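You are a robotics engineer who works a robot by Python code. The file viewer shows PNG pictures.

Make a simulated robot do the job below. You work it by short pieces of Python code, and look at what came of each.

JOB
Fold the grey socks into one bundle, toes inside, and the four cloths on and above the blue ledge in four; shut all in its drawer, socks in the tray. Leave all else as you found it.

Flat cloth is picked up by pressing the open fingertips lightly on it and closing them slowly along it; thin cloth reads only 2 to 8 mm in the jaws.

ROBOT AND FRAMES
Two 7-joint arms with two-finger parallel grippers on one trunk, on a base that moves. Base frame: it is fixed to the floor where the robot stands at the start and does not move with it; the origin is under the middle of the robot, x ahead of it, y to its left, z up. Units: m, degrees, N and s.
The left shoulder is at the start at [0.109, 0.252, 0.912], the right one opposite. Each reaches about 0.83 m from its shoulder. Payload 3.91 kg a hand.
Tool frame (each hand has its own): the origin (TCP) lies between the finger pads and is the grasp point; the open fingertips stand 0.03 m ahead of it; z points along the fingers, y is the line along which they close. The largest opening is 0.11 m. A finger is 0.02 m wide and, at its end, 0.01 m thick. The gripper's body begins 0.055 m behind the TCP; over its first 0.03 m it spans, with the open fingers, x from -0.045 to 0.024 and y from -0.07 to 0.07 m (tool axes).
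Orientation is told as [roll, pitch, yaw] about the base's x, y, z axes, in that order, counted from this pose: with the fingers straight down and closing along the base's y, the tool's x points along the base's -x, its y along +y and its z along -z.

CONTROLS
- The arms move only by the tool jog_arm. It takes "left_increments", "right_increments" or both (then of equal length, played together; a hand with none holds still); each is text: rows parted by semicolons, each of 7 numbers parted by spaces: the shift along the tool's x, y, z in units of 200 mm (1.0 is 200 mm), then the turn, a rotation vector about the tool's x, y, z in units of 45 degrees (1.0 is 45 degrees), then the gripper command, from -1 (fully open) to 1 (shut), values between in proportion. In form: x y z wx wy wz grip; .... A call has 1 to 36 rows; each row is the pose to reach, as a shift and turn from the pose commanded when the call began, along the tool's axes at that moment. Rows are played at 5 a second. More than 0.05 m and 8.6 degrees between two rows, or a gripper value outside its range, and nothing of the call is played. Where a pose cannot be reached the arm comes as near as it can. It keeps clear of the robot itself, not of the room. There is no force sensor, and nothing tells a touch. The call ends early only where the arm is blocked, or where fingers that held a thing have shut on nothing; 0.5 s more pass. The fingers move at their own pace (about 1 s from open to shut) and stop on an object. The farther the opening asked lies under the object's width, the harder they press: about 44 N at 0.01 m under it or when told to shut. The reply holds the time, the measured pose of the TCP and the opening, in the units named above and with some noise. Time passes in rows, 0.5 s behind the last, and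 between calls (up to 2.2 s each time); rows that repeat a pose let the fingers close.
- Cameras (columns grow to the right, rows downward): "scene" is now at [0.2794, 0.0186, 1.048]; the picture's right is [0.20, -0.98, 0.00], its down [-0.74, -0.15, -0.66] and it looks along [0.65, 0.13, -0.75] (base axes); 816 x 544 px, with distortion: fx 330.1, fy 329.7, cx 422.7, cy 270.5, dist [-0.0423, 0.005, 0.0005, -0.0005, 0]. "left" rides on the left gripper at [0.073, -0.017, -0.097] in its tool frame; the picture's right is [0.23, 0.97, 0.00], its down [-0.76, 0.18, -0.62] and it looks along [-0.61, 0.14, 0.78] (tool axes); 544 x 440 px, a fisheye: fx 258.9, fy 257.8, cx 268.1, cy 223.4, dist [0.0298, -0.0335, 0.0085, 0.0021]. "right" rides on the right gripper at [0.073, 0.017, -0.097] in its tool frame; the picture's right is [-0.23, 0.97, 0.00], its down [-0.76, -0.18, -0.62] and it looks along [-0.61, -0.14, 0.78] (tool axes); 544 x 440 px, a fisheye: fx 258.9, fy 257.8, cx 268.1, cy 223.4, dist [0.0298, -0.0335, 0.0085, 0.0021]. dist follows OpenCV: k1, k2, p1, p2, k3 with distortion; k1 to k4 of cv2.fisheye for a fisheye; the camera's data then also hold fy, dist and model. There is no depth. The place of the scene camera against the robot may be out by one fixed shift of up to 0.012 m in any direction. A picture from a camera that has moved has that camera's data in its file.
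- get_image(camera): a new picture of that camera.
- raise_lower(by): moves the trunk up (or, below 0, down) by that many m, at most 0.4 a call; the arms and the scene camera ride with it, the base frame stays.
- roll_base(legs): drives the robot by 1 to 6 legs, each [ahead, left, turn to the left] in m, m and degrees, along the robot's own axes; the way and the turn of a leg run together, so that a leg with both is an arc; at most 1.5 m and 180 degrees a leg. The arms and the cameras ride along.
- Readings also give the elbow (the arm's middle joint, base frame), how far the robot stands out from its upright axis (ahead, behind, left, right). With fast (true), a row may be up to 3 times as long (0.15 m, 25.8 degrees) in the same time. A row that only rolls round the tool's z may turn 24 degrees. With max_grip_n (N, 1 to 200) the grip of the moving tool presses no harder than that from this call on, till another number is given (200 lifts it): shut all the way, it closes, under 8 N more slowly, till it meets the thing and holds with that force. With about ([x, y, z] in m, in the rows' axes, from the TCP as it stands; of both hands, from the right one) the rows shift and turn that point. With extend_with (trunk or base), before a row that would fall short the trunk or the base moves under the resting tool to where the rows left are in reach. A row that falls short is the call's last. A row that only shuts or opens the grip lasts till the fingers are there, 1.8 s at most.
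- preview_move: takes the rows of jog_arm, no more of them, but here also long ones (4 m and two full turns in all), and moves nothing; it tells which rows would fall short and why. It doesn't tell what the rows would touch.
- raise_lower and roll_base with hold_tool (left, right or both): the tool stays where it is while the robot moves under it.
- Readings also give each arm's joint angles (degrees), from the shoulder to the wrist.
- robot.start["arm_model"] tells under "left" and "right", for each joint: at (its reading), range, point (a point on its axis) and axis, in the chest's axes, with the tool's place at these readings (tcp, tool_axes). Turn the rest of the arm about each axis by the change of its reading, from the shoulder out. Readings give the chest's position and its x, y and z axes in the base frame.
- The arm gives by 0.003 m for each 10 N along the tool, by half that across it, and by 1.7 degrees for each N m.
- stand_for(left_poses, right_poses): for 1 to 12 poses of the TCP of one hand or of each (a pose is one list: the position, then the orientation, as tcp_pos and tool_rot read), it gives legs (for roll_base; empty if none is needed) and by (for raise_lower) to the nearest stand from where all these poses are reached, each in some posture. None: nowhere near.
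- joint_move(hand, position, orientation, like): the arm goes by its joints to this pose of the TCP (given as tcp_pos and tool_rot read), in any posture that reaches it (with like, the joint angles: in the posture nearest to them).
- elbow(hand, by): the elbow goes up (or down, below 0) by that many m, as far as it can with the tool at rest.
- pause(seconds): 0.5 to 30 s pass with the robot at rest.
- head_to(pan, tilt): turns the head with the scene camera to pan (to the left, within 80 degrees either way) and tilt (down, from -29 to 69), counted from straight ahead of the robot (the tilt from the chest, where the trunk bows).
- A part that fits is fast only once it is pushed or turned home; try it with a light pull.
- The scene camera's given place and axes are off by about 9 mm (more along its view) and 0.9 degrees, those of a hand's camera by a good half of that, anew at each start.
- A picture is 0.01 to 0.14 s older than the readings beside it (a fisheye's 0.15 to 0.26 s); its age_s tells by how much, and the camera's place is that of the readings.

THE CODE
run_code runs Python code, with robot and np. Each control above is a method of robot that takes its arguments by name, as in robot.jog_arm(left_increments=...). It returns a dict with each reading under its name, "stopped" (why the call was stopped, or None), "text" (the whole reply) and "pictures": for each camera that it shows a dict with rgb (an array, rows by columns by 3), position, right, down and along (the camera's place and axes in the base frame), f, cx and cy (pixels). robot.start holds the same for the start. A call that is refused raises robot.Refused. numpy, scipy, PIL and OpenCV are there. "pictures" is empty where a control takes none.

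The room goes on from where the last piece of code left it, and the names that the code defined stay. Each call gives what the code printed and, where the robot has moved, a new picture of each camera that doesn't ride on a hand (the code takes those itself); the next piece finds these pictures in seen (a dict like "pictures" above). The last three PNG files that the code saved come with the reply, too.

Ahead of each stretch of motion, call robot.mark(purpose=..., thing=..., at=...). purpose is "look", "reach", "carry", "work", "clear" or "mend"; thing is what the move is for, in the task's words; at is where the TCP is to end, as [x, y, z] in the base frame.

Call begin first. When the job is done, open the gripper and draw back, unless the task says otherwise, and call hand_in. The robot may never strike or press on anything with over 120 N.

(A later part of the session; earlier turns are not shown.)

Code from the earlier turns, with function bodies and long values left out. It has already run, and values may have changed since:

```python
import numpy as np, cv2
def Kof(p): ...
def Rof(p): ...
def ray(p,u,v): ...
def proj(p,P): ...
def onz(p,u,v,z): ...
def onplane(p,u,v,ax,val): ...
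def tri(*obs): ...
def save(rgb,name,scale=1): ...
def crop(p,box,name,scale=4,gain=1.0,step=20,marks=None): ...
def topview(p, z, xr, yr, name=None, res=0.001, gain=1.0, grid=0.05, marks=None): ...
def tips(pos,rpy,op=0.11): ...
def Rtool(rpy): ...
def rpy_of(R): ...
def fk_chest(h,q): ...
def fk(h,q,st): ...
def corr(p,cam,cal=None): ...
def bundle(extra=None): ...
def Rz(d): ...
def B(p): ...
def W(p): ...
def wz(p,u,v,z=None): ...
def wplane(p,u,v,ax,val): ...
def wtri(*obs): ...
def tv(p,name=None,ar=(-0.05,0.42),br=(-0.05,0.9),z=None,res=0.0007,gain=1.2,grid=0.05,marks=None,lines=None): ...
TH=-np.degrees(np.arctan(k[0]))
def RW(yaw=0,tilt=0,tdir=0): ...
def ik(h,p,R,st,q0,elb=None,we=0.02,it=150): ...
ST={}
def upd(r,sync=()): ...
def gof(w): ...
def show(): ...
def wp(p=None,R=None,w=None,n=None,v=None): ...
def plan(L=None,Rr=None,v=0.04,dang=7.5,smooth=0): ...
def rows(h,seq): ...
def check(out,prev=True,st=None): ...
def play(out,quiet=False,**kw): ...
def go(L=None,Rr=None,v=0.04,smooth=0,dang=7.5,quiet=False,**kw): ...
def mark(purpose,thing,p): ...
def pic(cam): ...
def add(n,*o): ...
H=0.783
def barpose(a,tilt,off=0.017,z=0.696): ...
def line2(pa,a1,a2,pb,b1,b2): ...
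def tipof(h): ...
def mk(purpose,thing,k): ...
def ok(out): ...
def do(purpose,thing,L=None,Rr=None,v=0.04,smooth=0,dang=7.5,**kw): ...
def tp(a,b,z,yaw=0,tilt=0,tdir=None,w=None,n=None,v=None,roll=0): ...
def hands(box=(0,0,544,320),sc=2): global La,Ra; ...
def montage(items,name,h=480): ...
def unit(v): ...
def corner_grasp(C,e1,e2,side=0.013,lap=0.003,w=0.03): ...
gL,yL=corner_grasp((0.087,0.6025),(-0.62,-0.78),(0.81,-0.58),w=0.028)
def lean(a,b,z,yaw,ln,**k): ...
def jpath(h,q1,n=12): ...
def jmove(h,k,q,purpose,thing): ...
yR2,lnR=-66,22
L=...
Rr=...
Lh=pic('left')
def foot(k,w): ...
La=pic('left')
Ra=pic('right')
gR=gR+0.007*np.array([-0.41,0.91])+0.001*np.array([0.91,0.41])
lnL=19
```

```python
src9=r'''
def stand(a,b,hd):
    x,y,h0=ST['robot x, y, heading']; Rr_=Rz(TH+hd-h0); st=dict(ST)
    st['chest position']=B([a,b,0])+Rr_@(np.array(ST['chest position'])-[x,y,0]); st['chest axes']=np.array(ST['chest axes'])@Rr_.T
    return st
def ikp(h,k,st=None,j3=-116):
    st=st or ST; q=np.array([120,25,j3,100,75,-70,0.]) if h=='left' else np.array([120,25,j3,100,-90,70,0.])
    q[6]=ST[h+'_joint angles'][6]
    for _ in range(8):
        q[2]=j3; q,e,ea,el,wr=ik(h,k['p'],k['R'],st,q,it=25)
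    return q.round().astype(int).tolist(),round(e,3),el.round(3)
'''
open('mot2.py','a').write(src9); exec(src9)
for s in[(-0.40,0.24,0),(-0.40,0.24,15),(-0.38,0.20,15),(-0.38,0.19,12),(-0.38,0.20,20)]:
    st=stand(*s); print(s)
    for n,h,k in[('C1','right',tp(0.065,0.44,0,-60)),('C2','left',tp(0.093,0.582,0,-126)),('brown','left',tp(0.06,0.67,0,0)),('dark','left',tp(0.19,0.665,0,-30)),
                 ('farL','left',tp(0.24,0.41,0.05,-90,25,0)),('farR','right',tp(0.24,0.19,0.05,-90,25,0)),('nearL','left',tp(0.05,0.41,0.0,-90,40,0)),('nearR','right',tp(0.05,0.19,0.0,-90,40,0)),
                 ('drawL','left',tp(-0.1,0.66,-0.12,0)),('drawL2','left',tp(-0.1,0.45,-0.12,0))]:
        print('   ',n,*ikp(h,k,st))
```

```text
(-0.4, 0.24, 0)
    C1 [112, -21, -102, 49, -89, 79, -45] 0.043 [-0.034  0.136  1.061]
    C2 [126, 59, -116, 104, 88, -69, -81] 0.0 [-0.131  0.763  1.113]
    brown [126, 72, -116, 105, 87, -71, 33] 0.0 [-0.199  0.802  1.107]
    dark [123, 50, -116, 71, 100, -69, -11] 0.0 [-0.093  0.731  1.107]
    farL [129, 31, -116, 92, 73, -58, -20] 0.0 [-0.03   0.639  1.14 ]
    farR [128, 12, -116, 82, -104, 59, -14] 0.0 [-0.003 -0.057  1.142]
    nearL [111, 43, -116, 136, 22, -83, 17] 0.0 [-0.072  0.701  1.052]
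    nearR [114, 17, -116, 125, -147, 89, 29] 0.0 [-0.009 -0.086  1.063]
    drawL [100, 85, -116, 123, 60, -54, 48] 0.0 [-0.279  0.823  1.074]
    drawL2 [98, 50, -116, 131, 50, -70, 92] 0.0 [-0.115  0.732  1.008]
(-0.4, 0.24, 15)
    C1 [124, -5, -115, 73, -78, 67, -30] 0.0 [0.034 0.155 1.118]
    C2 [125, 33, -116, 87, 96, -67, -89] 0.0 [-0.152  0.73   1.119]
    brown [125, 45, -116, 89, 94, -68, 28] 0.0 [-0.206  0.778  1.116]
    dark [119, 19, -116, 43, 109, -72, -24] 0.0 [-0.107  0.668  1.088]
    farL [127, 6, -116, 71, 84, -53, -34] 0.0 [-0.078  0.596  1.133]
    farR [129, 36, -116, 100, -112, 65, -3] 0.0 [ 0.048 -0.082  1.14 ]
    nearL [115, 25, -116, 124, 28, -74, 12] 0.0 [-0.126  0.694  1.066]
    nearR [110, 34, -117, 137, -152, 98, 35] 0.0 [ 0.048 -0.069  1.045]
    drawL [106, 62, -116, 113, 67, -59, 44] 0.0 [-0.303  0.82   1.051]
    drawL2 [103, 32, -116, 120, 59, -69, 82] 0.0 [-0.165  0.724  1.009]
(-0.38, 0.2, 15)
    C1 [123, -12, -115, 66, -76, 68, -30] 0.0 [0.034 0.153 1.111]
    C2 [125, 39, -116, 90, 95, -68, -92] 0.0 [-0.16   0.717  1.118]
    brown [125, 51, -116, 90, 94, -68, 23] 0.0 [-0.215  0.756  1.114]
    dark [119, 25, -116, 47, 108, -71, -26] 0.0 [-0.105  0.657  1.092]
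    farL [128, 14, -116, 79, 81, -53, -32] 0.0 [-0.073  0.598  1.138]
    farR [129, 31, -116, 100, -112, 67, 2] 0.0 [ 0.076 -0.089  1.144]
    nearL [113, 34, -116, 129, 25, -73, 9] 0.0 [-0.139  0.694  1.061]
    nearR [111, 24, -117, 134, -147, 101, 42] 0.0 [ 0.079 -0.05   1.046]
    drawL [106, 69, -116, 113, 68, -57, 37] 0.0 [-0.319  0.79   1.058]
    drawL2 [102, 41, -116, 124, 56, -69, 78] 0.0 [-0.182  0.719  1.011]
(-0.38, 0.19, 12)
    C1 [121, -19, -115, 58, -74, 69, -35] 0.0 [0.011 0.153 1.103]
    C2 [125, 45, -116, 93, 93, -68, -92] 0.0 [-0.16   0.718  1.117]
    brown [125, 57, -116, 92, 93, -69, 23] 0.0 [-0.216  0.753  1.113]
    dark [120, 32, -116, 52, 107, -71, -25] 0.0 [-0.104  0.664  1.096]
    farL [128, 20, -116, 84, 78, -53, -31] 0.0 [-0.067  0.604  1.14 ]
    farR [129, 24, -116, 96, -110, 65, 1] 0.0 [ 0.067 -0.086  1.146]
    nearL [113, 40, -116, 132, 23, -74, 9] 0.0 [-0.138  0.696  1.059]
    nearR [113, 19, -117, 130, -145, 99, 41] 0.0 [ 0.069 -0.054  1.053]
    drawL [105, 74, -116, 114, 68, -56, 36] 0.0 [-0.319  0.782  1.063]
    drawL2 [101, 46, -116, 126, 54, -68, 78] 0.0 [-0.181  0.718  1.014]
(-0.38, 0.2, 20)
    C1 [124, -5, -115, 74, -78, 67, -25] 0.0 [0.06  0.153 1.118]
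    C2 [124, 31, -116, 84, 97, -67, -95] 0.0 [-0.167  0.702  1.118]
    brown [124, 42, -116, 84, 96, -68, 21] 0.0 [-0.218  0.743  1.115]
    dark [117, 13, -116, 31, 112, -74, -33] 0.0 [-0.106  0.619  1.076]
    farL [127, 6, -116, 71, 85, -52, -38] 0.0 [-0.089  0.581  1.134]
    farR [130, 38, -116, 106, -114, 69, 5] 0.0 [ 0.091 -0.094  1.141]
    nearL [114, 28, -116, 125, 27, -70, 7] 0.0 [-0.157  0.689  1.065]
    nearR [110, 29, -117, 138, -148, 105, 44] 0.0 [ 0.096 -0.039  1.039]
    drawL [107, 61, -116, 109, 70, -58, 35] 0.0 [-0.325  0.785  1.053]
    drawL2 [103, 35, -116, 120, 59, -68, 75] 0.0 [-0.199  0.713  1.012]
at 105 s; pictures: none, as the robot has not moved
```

```python
do('mend','two corners of the green cloth',[lean(*gL,0.012,yL,lnL,n=1),lean(gL[0]-0.004,gL[1]+0.004,0.04,yL,14,w=0.04,n=2)],[lean(*gR,0.016,yR2,lnR,n=1),lean(*gR,0.04,yR2,lnR,w=0.04,n=2)])
def step_to(a,b,hd,hold=None):
    x,y,h0=ST['robot x, y, heading']; dh=TH+hd-h0
    d=Rz(-(h0+0*dh/2))@(B([a,b,0])-[x,y,0])
    kw={'hold_tool':hold} if hold else {}
    r=robot.roll_base(legs=[[float(d[0]),float(d[1]),float(dh)]],**kw); upd(r,sync=('left','right')); show()
    print('robot',W(list(ST['robot x, y, heading'][:2])+[0]),ST['robot x, y, heading'][2]-TH,[l for l in r['text'].split('\n') if l.split(':')[0] not in ST]); return r
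mk('mend','two corners of the green cloth',lean(*gL,0.04,yL,14))
step_to(-0.38,0.19,18,'both')
r=robot.head_to(pan=-5,tilt=56); upd(r)
hands((140,60,400,280),4)
```

```text
left 3 rows; model: worst 0.0 elbow b max 0.763 z min 1.13 end elbow [-0.133  0.763  1.14 ] q [134, 58, -120, 115, 76, -76, -67]
right 3 rows; model: worst 0.0 elbow b max 0.085 z min 1.066 end elbow [-0.008  0.082  1.08 ] q [116, -11, -100, 64, -74, 64, -44]
left tcp [0.0849 0.5802 0.8545] err [ 0.0004 -0.0003  0.0005] z-axis [ 0.14  0.2  -0.97] open 0.0403 elbow [-0.134  0.764  1.138] q [133, 58, -119, 115, 76, -76, -67]
right tcp [0.07   0.4321 0.8544] err [-0.      0.0003  0.0006] z-axis [-0.15  0.34 -0.93] open 0.0396 elbow [-0.008  0.082  1.08 ] q [116, -11, -99, 64, -74, 64, -44]
t 106.3 chest [-0.346  0.243  1.114] stopped None
tips {'left': array([0.0892, 0.5861, 0.0405]), 'right': array([0.0654, 0.4423, 0.0406])}
left tcp [0.0847 0.5805 0.8539] err [0. 0. 0.] z-axis [ 0.14  0.2  -0.97] open 0.0403 elbow [-0.175  0.717  1.143] q [130, 38, -116, 101, 80, -72, -78]
right tcp [0.0698 0.4317 0.8542] err [0. 0. 0.] z-axis [-0.15  0.35 -0.93] open 0.0396 elbow [0.092 0.065 1.098] q [119, 8, -103, 84, -80, 56, -23]
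t 109.4 chest [-0.323  0.212  1.115] stopped None
robot [-0.3751  0.1952  0.    ] 17.645833790337996 []
at 111 s; pictures: scene, a.png, b.png
```

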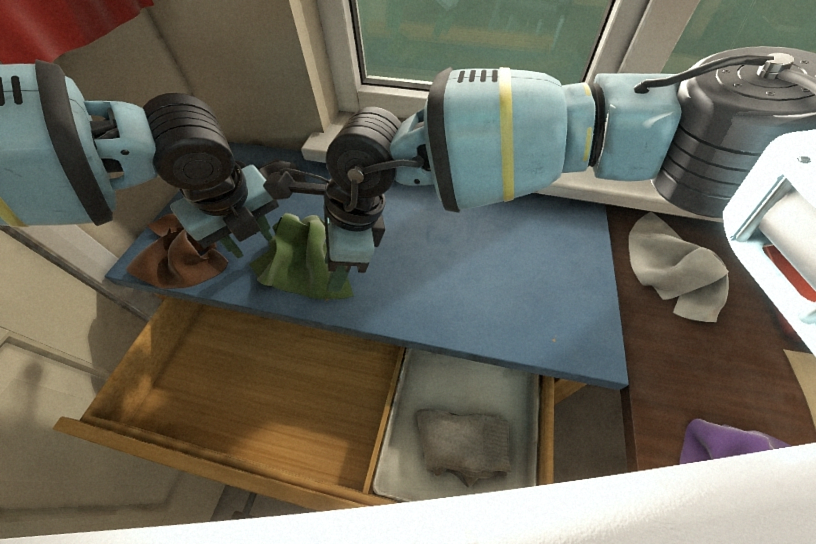

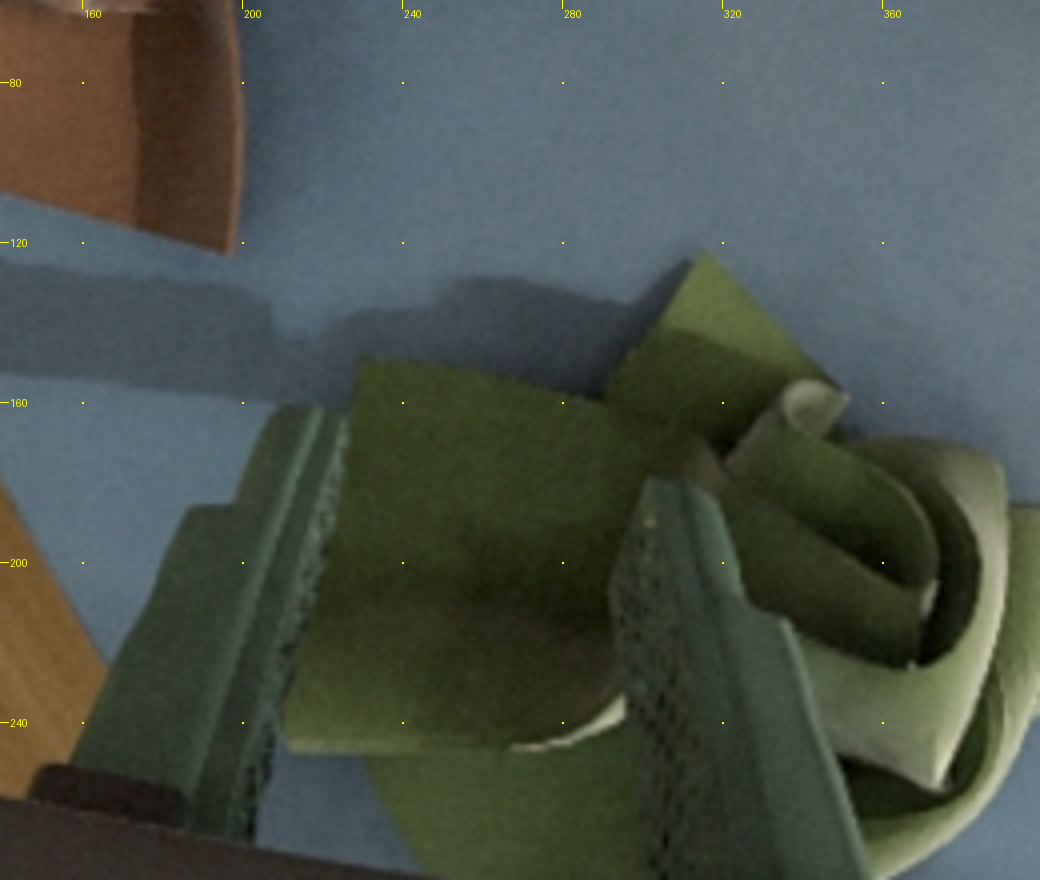

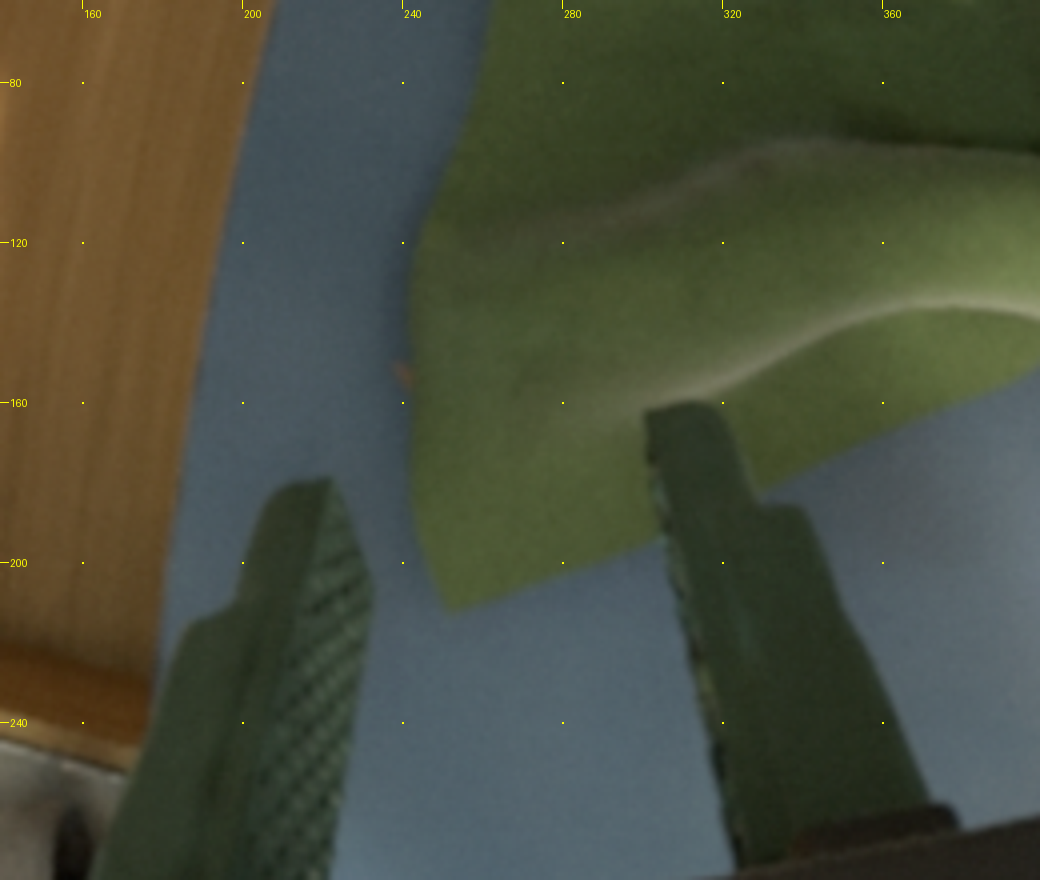

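```python
def cornerpx(p,c,n,s,z=None):
    C=wz(p,*c,z)[:2]; e1=unit(wz(p,*n,z)[:2]-C); e2=unit(wz(p,*s,z)[:2]-C); print('corner',C,e1,e2); return C,e1,e2
C2,e1L,e2L=cornerpx(La,(229,148.5),(225,178),(288,159),H+0.001)
C1,e1R,e2R=cornerpx(Ra,(251,212),(243,185),(303,195.5),H+0.001)
gL,yL=corner_grasp(C2,e1L,e2L,side=0.014,lap=0.007,w=0.036); gR,yR=corner_grasp(C1,e1R,e2R,side=0.014,lap=0.007,w=0.036); print(gL,yL,gR,yR)
do('mend','two corners of the green cloth',[tp(gL[0]-0.003,gL[1]+0.003,0.015,yL,w=0.036,n=3),tp(*gL,-0.003,yL,v=0.006)],[tp(*gR,0.02,yR,w=0.036,n=3),tp(*gR,0.002,yR,v=0.006)])
hands((140,60,400,280),4)
```

```text
corner [0.0747 0.6085] [-0.5395 -0.842 ] [ 0.8316 -0.5554]
corner [0.0569 0.4132] [-0.4629  0.8864] [0.8548 0.5189]
[0.0879 0.5829] -123.7415952649537 [0.0718 0.4386] -58.74080281308788
left 8 rows; model: worst 0.0 elbow b max 0.719 z min 1.109 end elbow [-0.169  0.714  1.109] q [122, 37, -113, 89, 93, -69, -91]
right 8 rows; model: worst 0.0 elbow b max 0.146 z min 1.101 end elbow [0.058 0.146 1.101] q [120, -8, -111, 69, -81, 71, -28]
left tcp [0.0884 0.5824 0.8117] err [ 0.0005 -0.0004  0.0017] z-axis [ 0. -0. -1.] open 0.0363 elbow [-0.171  0.716  1.106] q [122, 38, -112, 89, 92, -70, -91]
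right tcp [0.0711 0.4381 0.8164] err [-0.0007 -0.0005  0.0014] z-axis [ 0.  0. -1.] open 0.036 elbow [0.059 0.144 1.1  ] q [120, -7, -110, 70, -82, 71, -28]
t 113.2 chest [-0.324  0.212  1.115] stopped None
tips {'left': array([ 0.0885,  0.5823, -0.0013]), 'right': array([0.0712, 0.4382, 0.0034])}
at 113 s; pictures: scene, a.png, b.png
```

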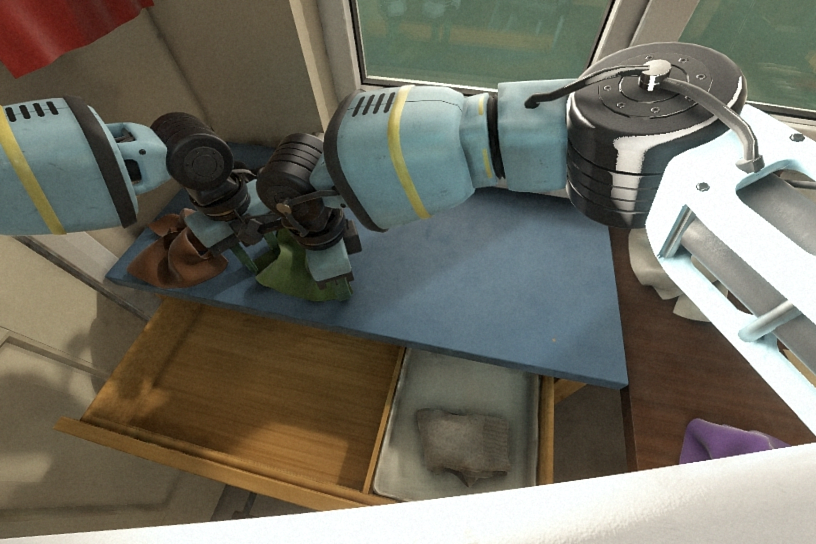

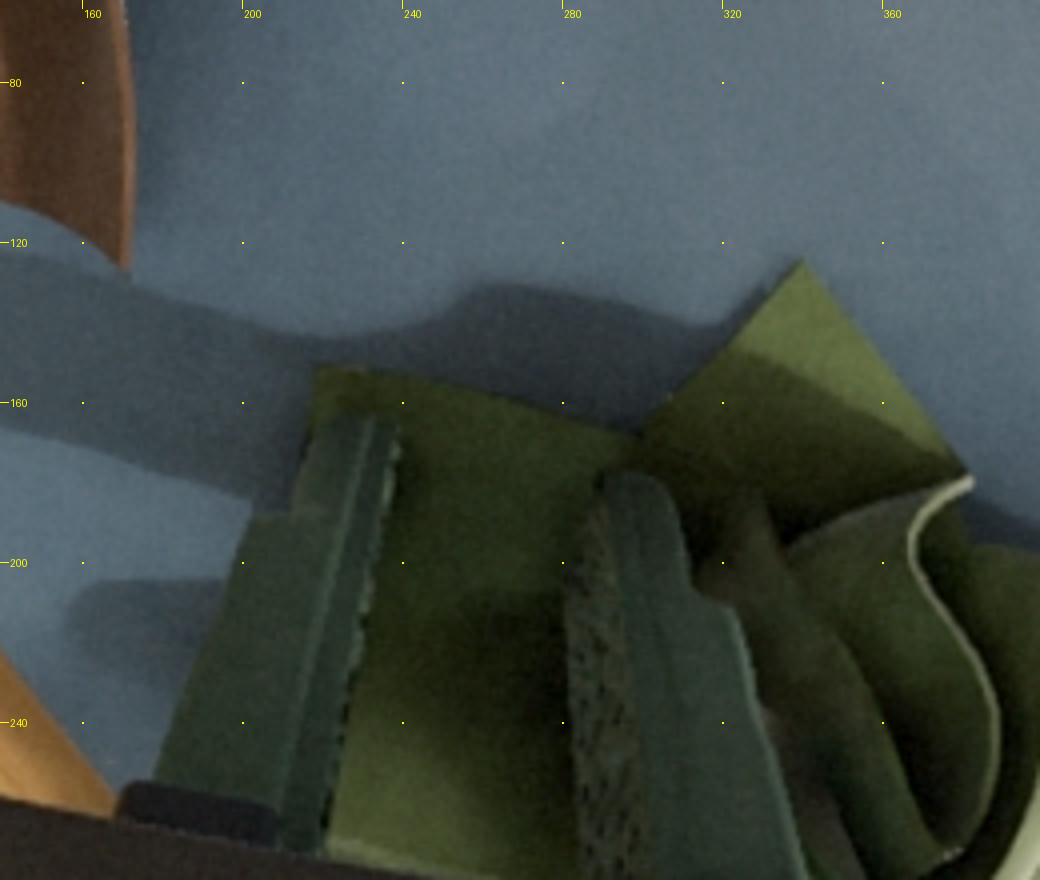

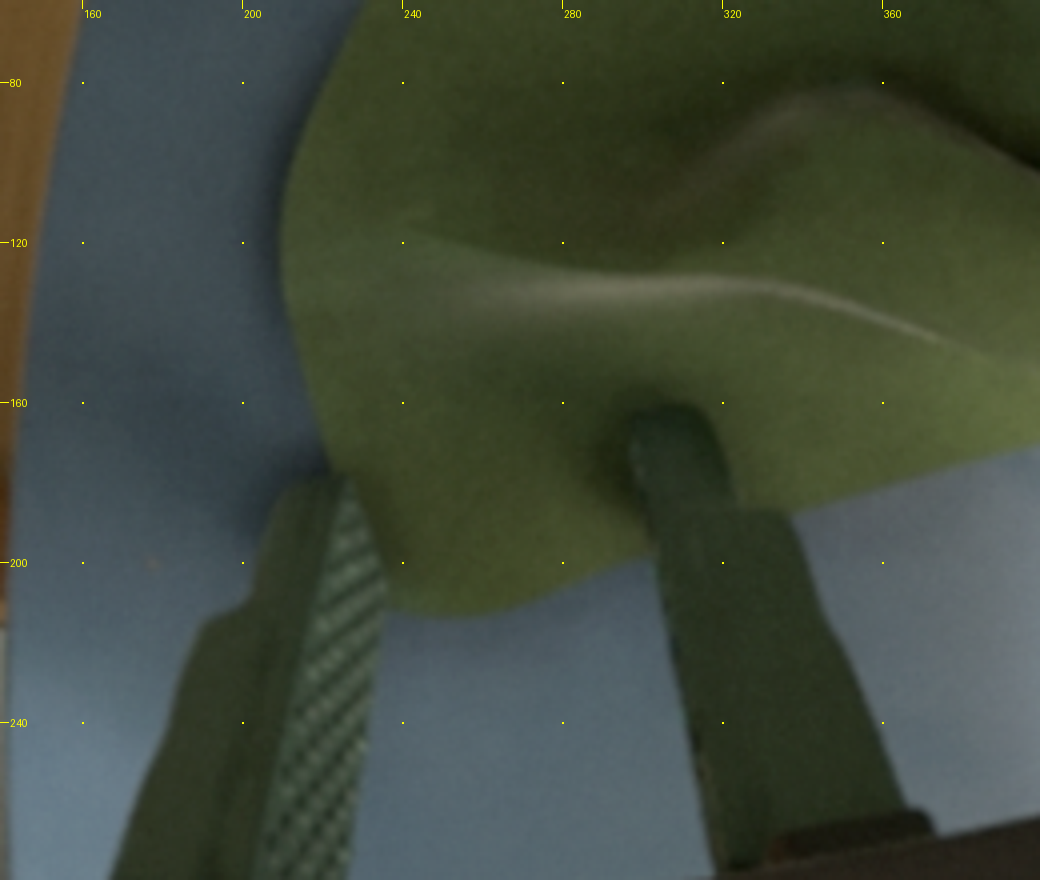

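```python
r=robot.get_image(camera='left'); print({k:r[k] for k in r if 'open' in k or 'tcp' in k})
do('mend','two corners of the green cloth',[tp(*(gL+0.016*e2L),-0.0035,yL,w=0.0,n=7),wp(n=1)],[tp(*(gR+0.016*e2R),0.001,yR,w=0.0,n=7),wp(n=1)],max_grip_n=20)
hands((140,60,400,280),4)
```

```text
{}
left 8 rows; model: worst 0.0 elbow b max 0.713 z min 1.103 end elbow [-0.159  0.704  1.103] q [121, 35, -111, 86, 93, -70, -91]
right 8 rows; model: worst 0.0 elbow b max 0.153 z min 1.094 end elbow [0.053 0.153 1.094] q [119, -9, -110, 64, -81, 72, -32]
left tcp [0.1011 0.5732 0.8118] err [-0.0001 -0.0008  0.0023] z-axis [ 0.01 -0.   -1.  ] open 0.0 elbow [-0.159  0.705  1.107] q [122, 35, -112, 86, 94, -69, -91]
right tcp [0.0855 0.4469 0.8164] err [-0.     -0.      0.0024] z-axis [ 0.  0. -1.] open 0.0125 elbow [0.054 0.153 1.095] q [119, -9, -110, 64, -81, 72, -32]
t 115.5 chest [-0.324  0.212  1.115] stopped None
tips {'left': array([ 0.1013,  0.5731, -0.0012]), 'right': array([0.0855, 0.447 , 0.0034])}
at 115 s; pictures: scene, a.png, b.png
```

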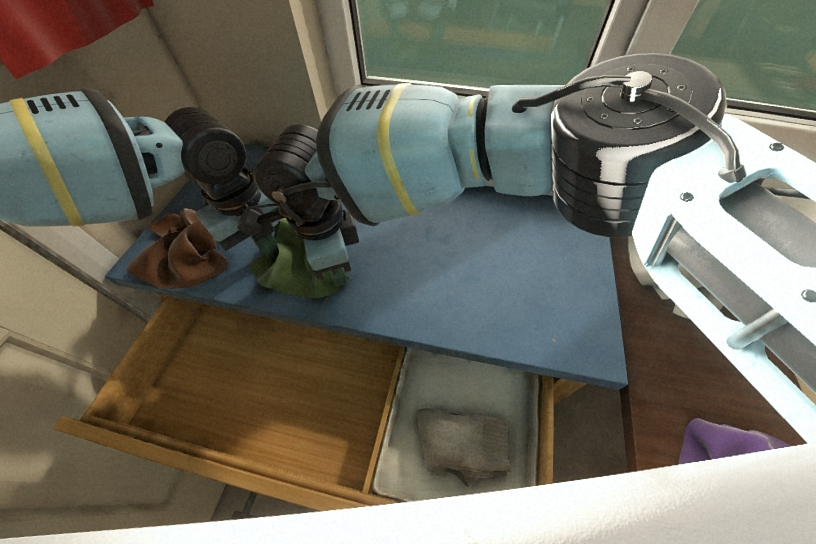

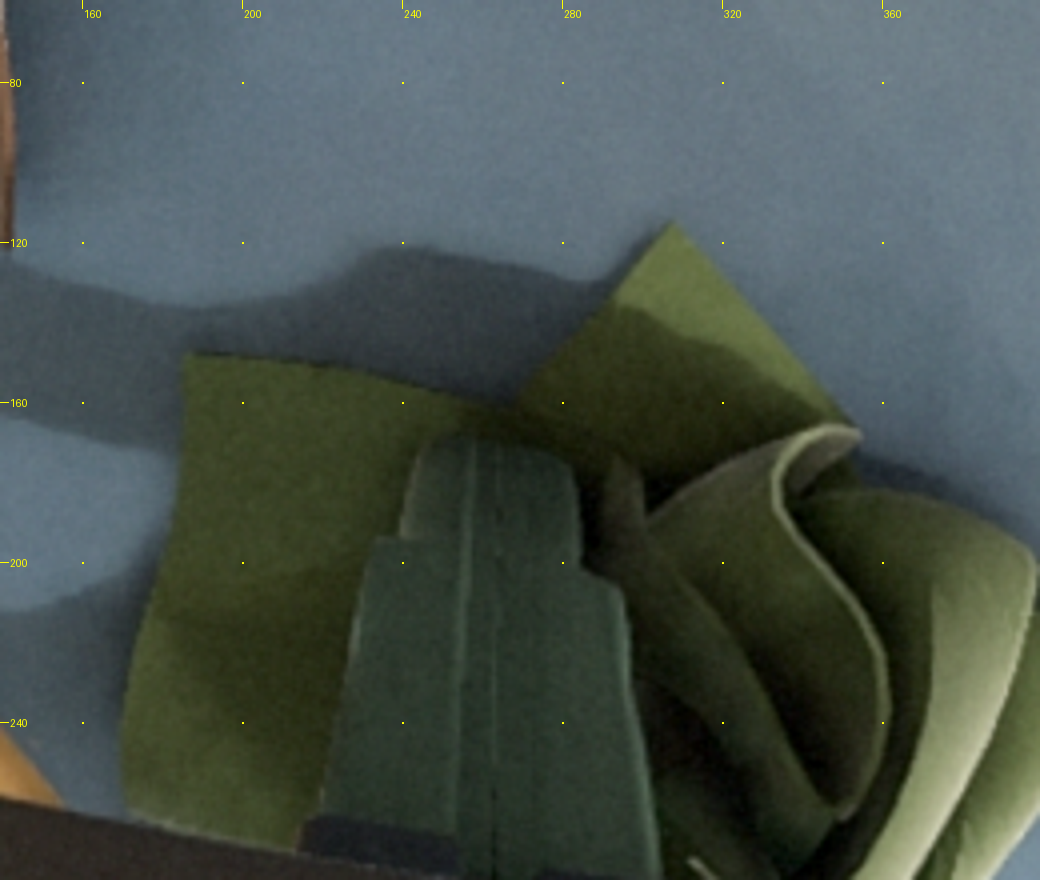

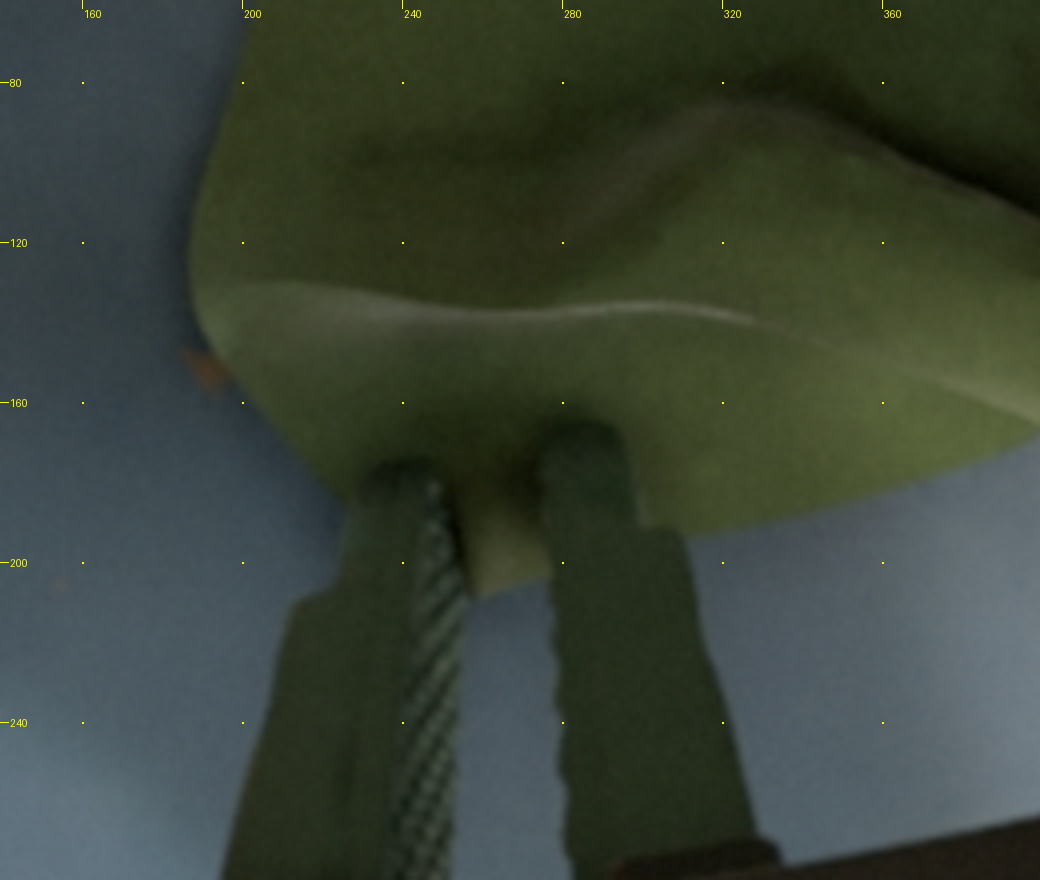

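```python
r=robot.get_image(camera='right'); print(r['text']); Ra=corr(r['pictures']['right'],'right'); La=pic('left'); Sa=pic('scene')
crop(Ra,(180,110,340,250),'a.png',7,1.8); crop(La,(170,100,390,280),'b.png',5,1.8); crop(Sa,(220,200,380,320),'c.png',6,1.6)
pv=robot.preview_move(right_increments='0 0 0 0 0 0 1'); print(pv.keys())
```

```text
taken
dict_keys(['stopped', 'text', 'every row is in reach', 'pictures'])
at 115 s; pictures: scene, a.png, b.png, c.png
```

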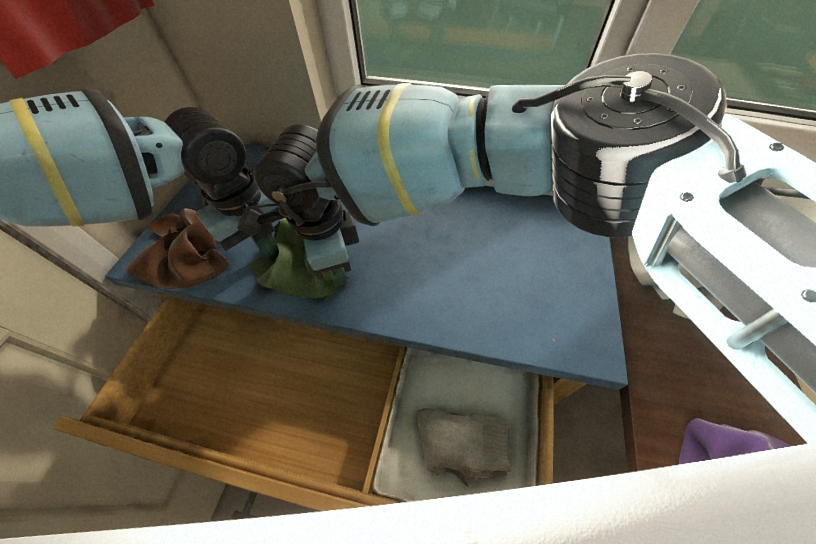

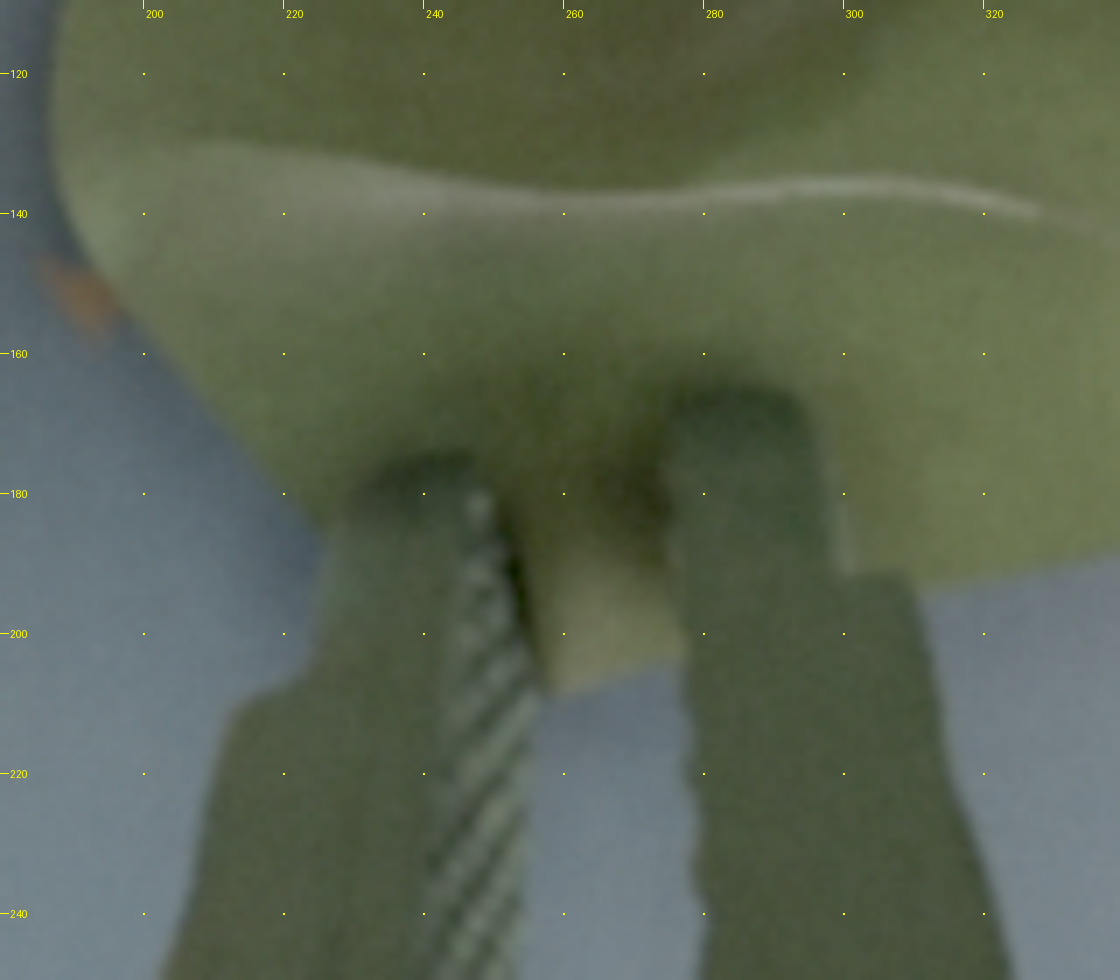

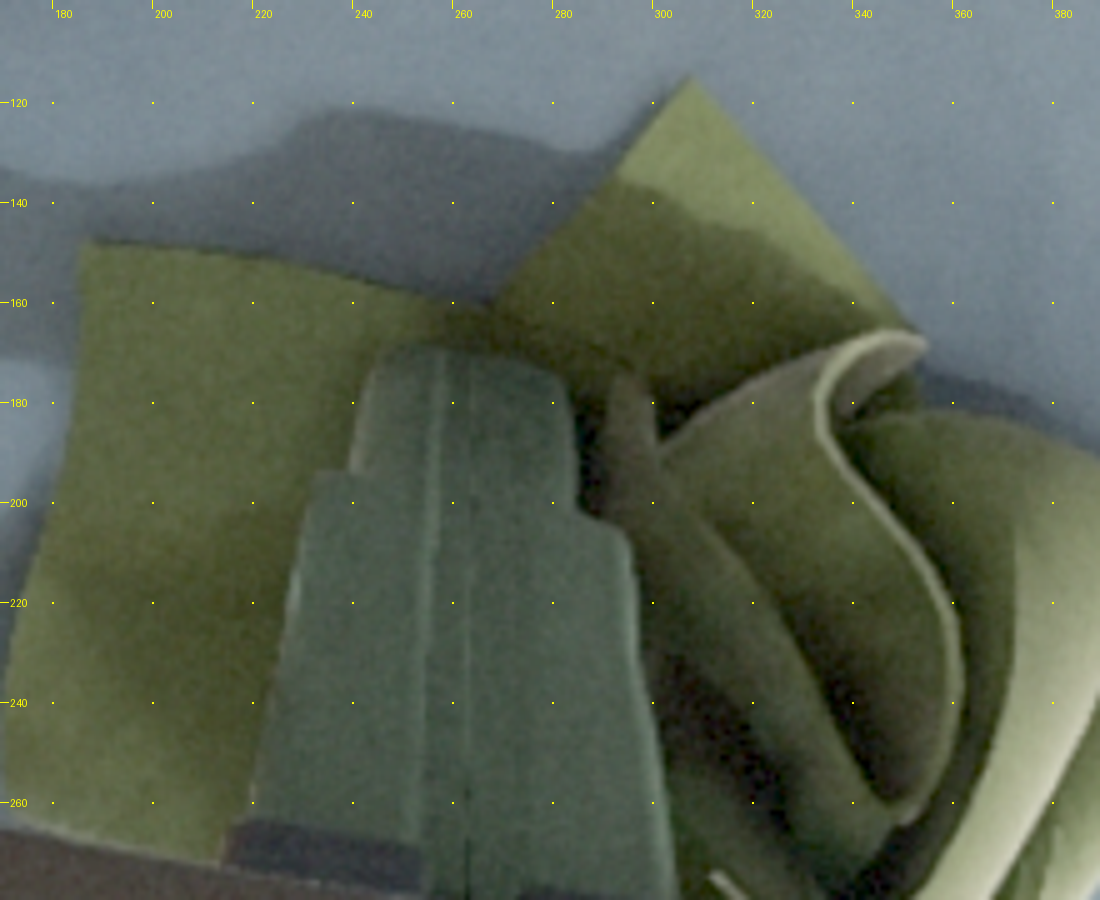

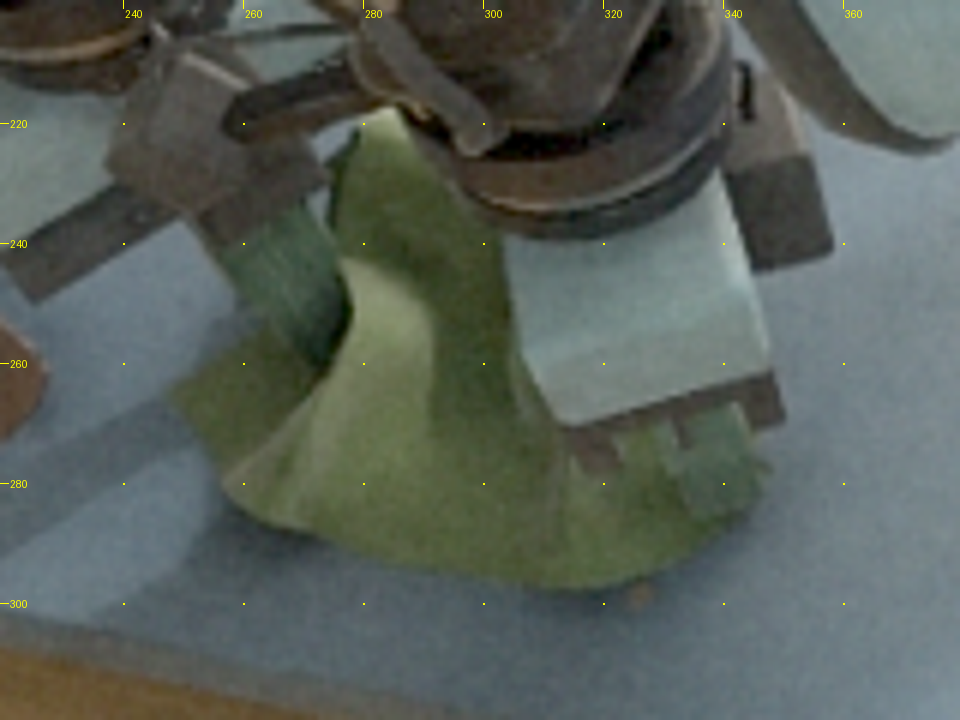

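```python
pR=gR+0.016*e2R
do('mend','two corners of the green cloth',[tp(*(gL+0.016*e2L),0.004,yL,n=1),tp(*(gL+0.008*e2L),0.02,yL,w=0.02,n=1),tp(*(gL+0.0*e2L),0.025,yL,w=0.045,n=2)],[tp(*pR,0.002,yR,n=1),tp(*pR,0.003,yR,n=1),tp(*pR,0.004,yR,n=2)],max_grip_n=200)
Ra=pic('right'); La=pic('left')
crop(Ra,(180,110,340,250),'a.png',6,1.8); crop(La,(150,90,390,280),'b.png',4,1.8)
```

```text
left 4 rows; model: worst 0.0 elbow b max 0.716 z min 1.11 end elbow [-0.174  0.716  1.122] q [125, 38, -112, 90, 95, -72, -91]
right 4 rows; model: worst 0.0 elbow b max 0.153 z min 1.094 end elbow [0.053 0.153 1.095] q [119, -9, -110, 64, -81, 72, -32]
left tcp [0.0874 0.5829 0.8383] err [-0.0005  0.      0.0003] z-axis [-0. -0. -1.] open 0.0452 elbow [-0.175  0.718  1.12 ] q [124, 38, -111, 90, 94, -72, -91]
right tcp [0.0857 0.4472 0.8168] err [ 0.0002  0.0002 -0.0002] z-axis [ 0.  0. -1.] open 0.0023 elbow [0.054 0.153 1.095] q [119, -9, -110, 64, -81, 72, -32]
t 116.5 chest [-0.324  0.212  1.115] stopped None
tips {'left': array([0.0874, 0.5828, 0.0253]), 'right': array([0.0858, 0.4473, 0.0038])}
at 117 s; pictures: scene, a.png, b.png
```

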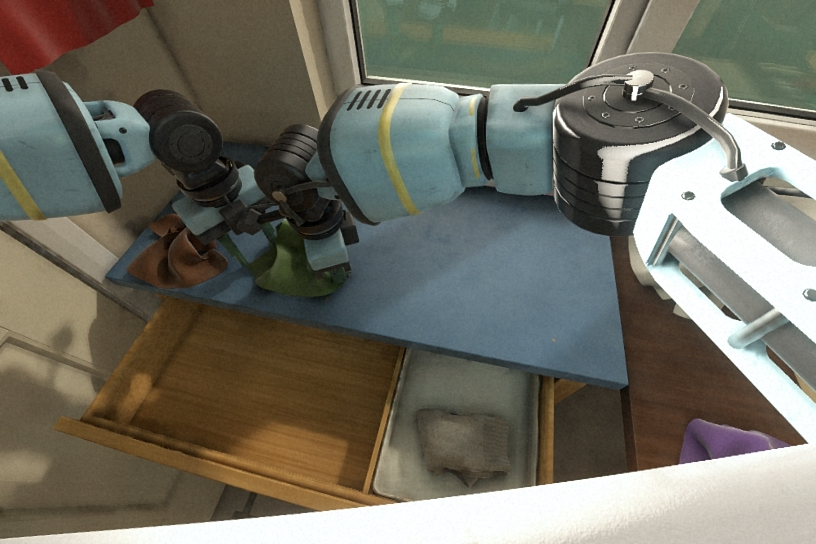

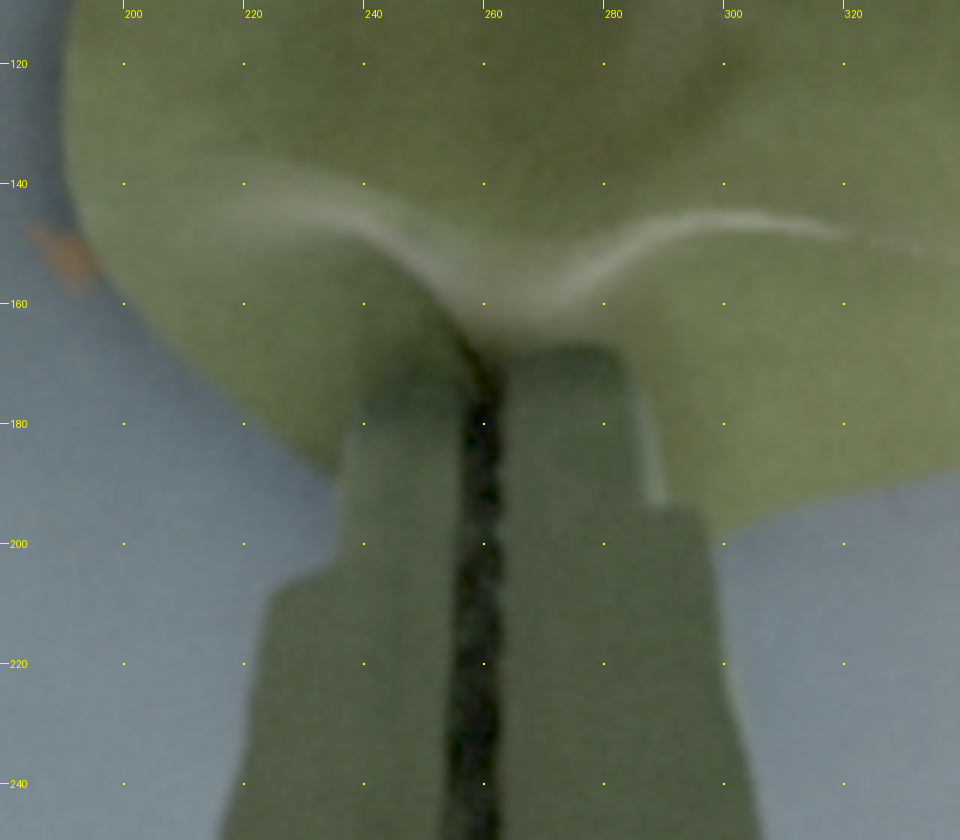

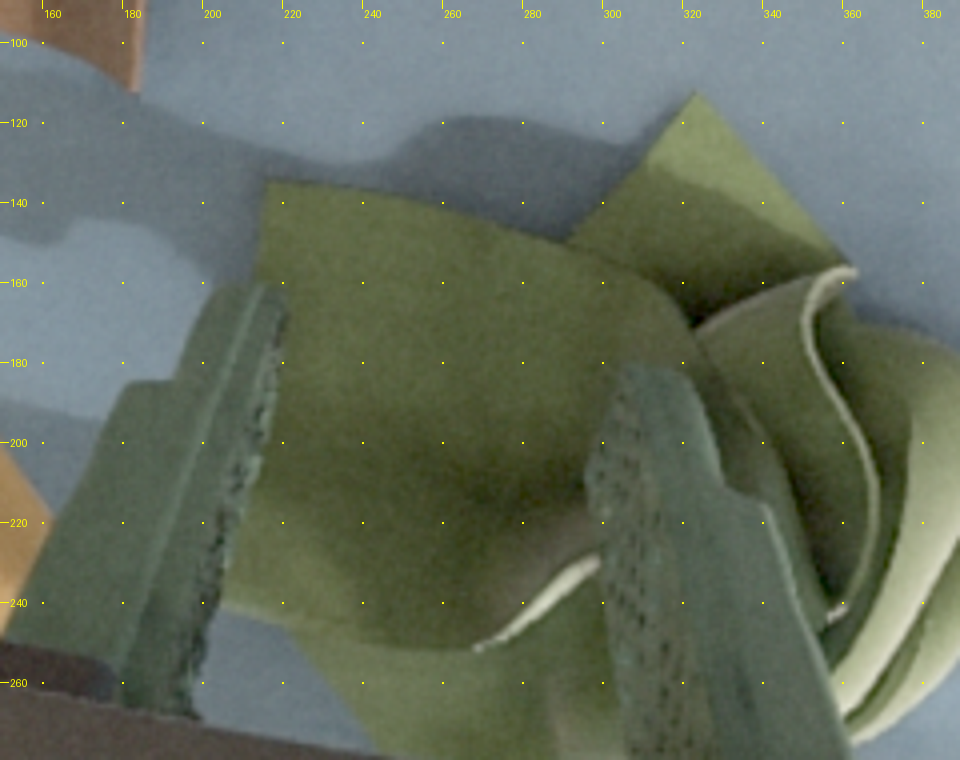

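```python
C2,e1L,e2L=cornerpx(La,(215.5,134.5),(213,160),(262,141),H+0.001)
e2L=unit((0.83,-0.555)); e1L=unit((-0.555,-0.83))
gL,yL=corner_grasp(C2,e1L,e2L,side=0.013,lap=0.007,w=0.038); print(gL,yL)
do('mend','the left corner of the green cloth',[tp(*gL,0.008,yL,w=0.038,roll=-3,n=2),tp(*gL,-0.0035,yL,roll=-3,v=0.006)])
La=pic('left'); crop(La,(150,90,390,280),'a.png',4,1.8)
do('mend','the left corner of the green cloth',[tp(*(gL+0.013*e2L),-0.004,yL,w=0.008,roll=-3,n=6),tp(*(gL+0.016*e2L),-0.002,yL,w=0.0,roll=-3,n=2)])
La=pic('left'); crop(La,(150,90,390,280),'b.png',4,1.8)
```

```text
corner [0.0687 0.6132] [-0.5158 -0.8567] [ 0.8637 -0.5041]
[0.0831 0.588 ] -123.76964494635715
left 4 rows; model: worst 0.0 elbow b max 0.727 z min 1.105 end elbow [-0.185  0.726  1.105] q [122, 41, -112, 92, 91, -67, -91]
left tcp [0.0813 0.5885 0.8117] err [-0.0005 -0.0003  0.0022] z-axis [ 0.05 -0.03 -1.  ] open 0.0383 elbow [-0.184  0.726  1.109] q [123, 40, -113, 92, 92, -66, -90]
right tcp [0.0854 0.4471 0.8168] err [-0.0001  0.0002 -0.0002] z-axis [ 0.  0. -1.] open 0.0023 elbow [0.054 0.153 1.095] q [119, -9, -110, 64, -81, 72, -32]
t 117.8 chest [-0.324  0.212  1.115] stopped None
tips {'left': array([ 0.0826,  0.5878, -0.0013])}
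left 8 rows; model: worst 0.0 elbow b max 0.724 z min 1.106 end elbow [-0.172  0.716  1.107] q [122, 38, -112, 89, 93, -66, -91]
left tcp [0.0948 0.5793 0.8111] err [-0.0002 -0.0007  0.0001] z-axis [ 0.04 -0.03 -1.  ] open 0.0 elbow [-0.171  0.716  1.106] q [122, 38, -112, 89, 92, -67, -91]
right tcp [0.0857 0.4469 0.8174] err [ 0.0002 -0.0001  0.0004] z-axis [ 0.  0. -1.] open 0.0023 elbow [0.054 0.153 1.095] q [120, -9, -110, 64, -81, 72, -32]
t 119.8 chest [-0.324  0.212  1.115] stopped None
tips {'left': array([ 0.0961,  0.5784, -0.0019])}
at 120 s; pictures: scene, a.png, b.png
```

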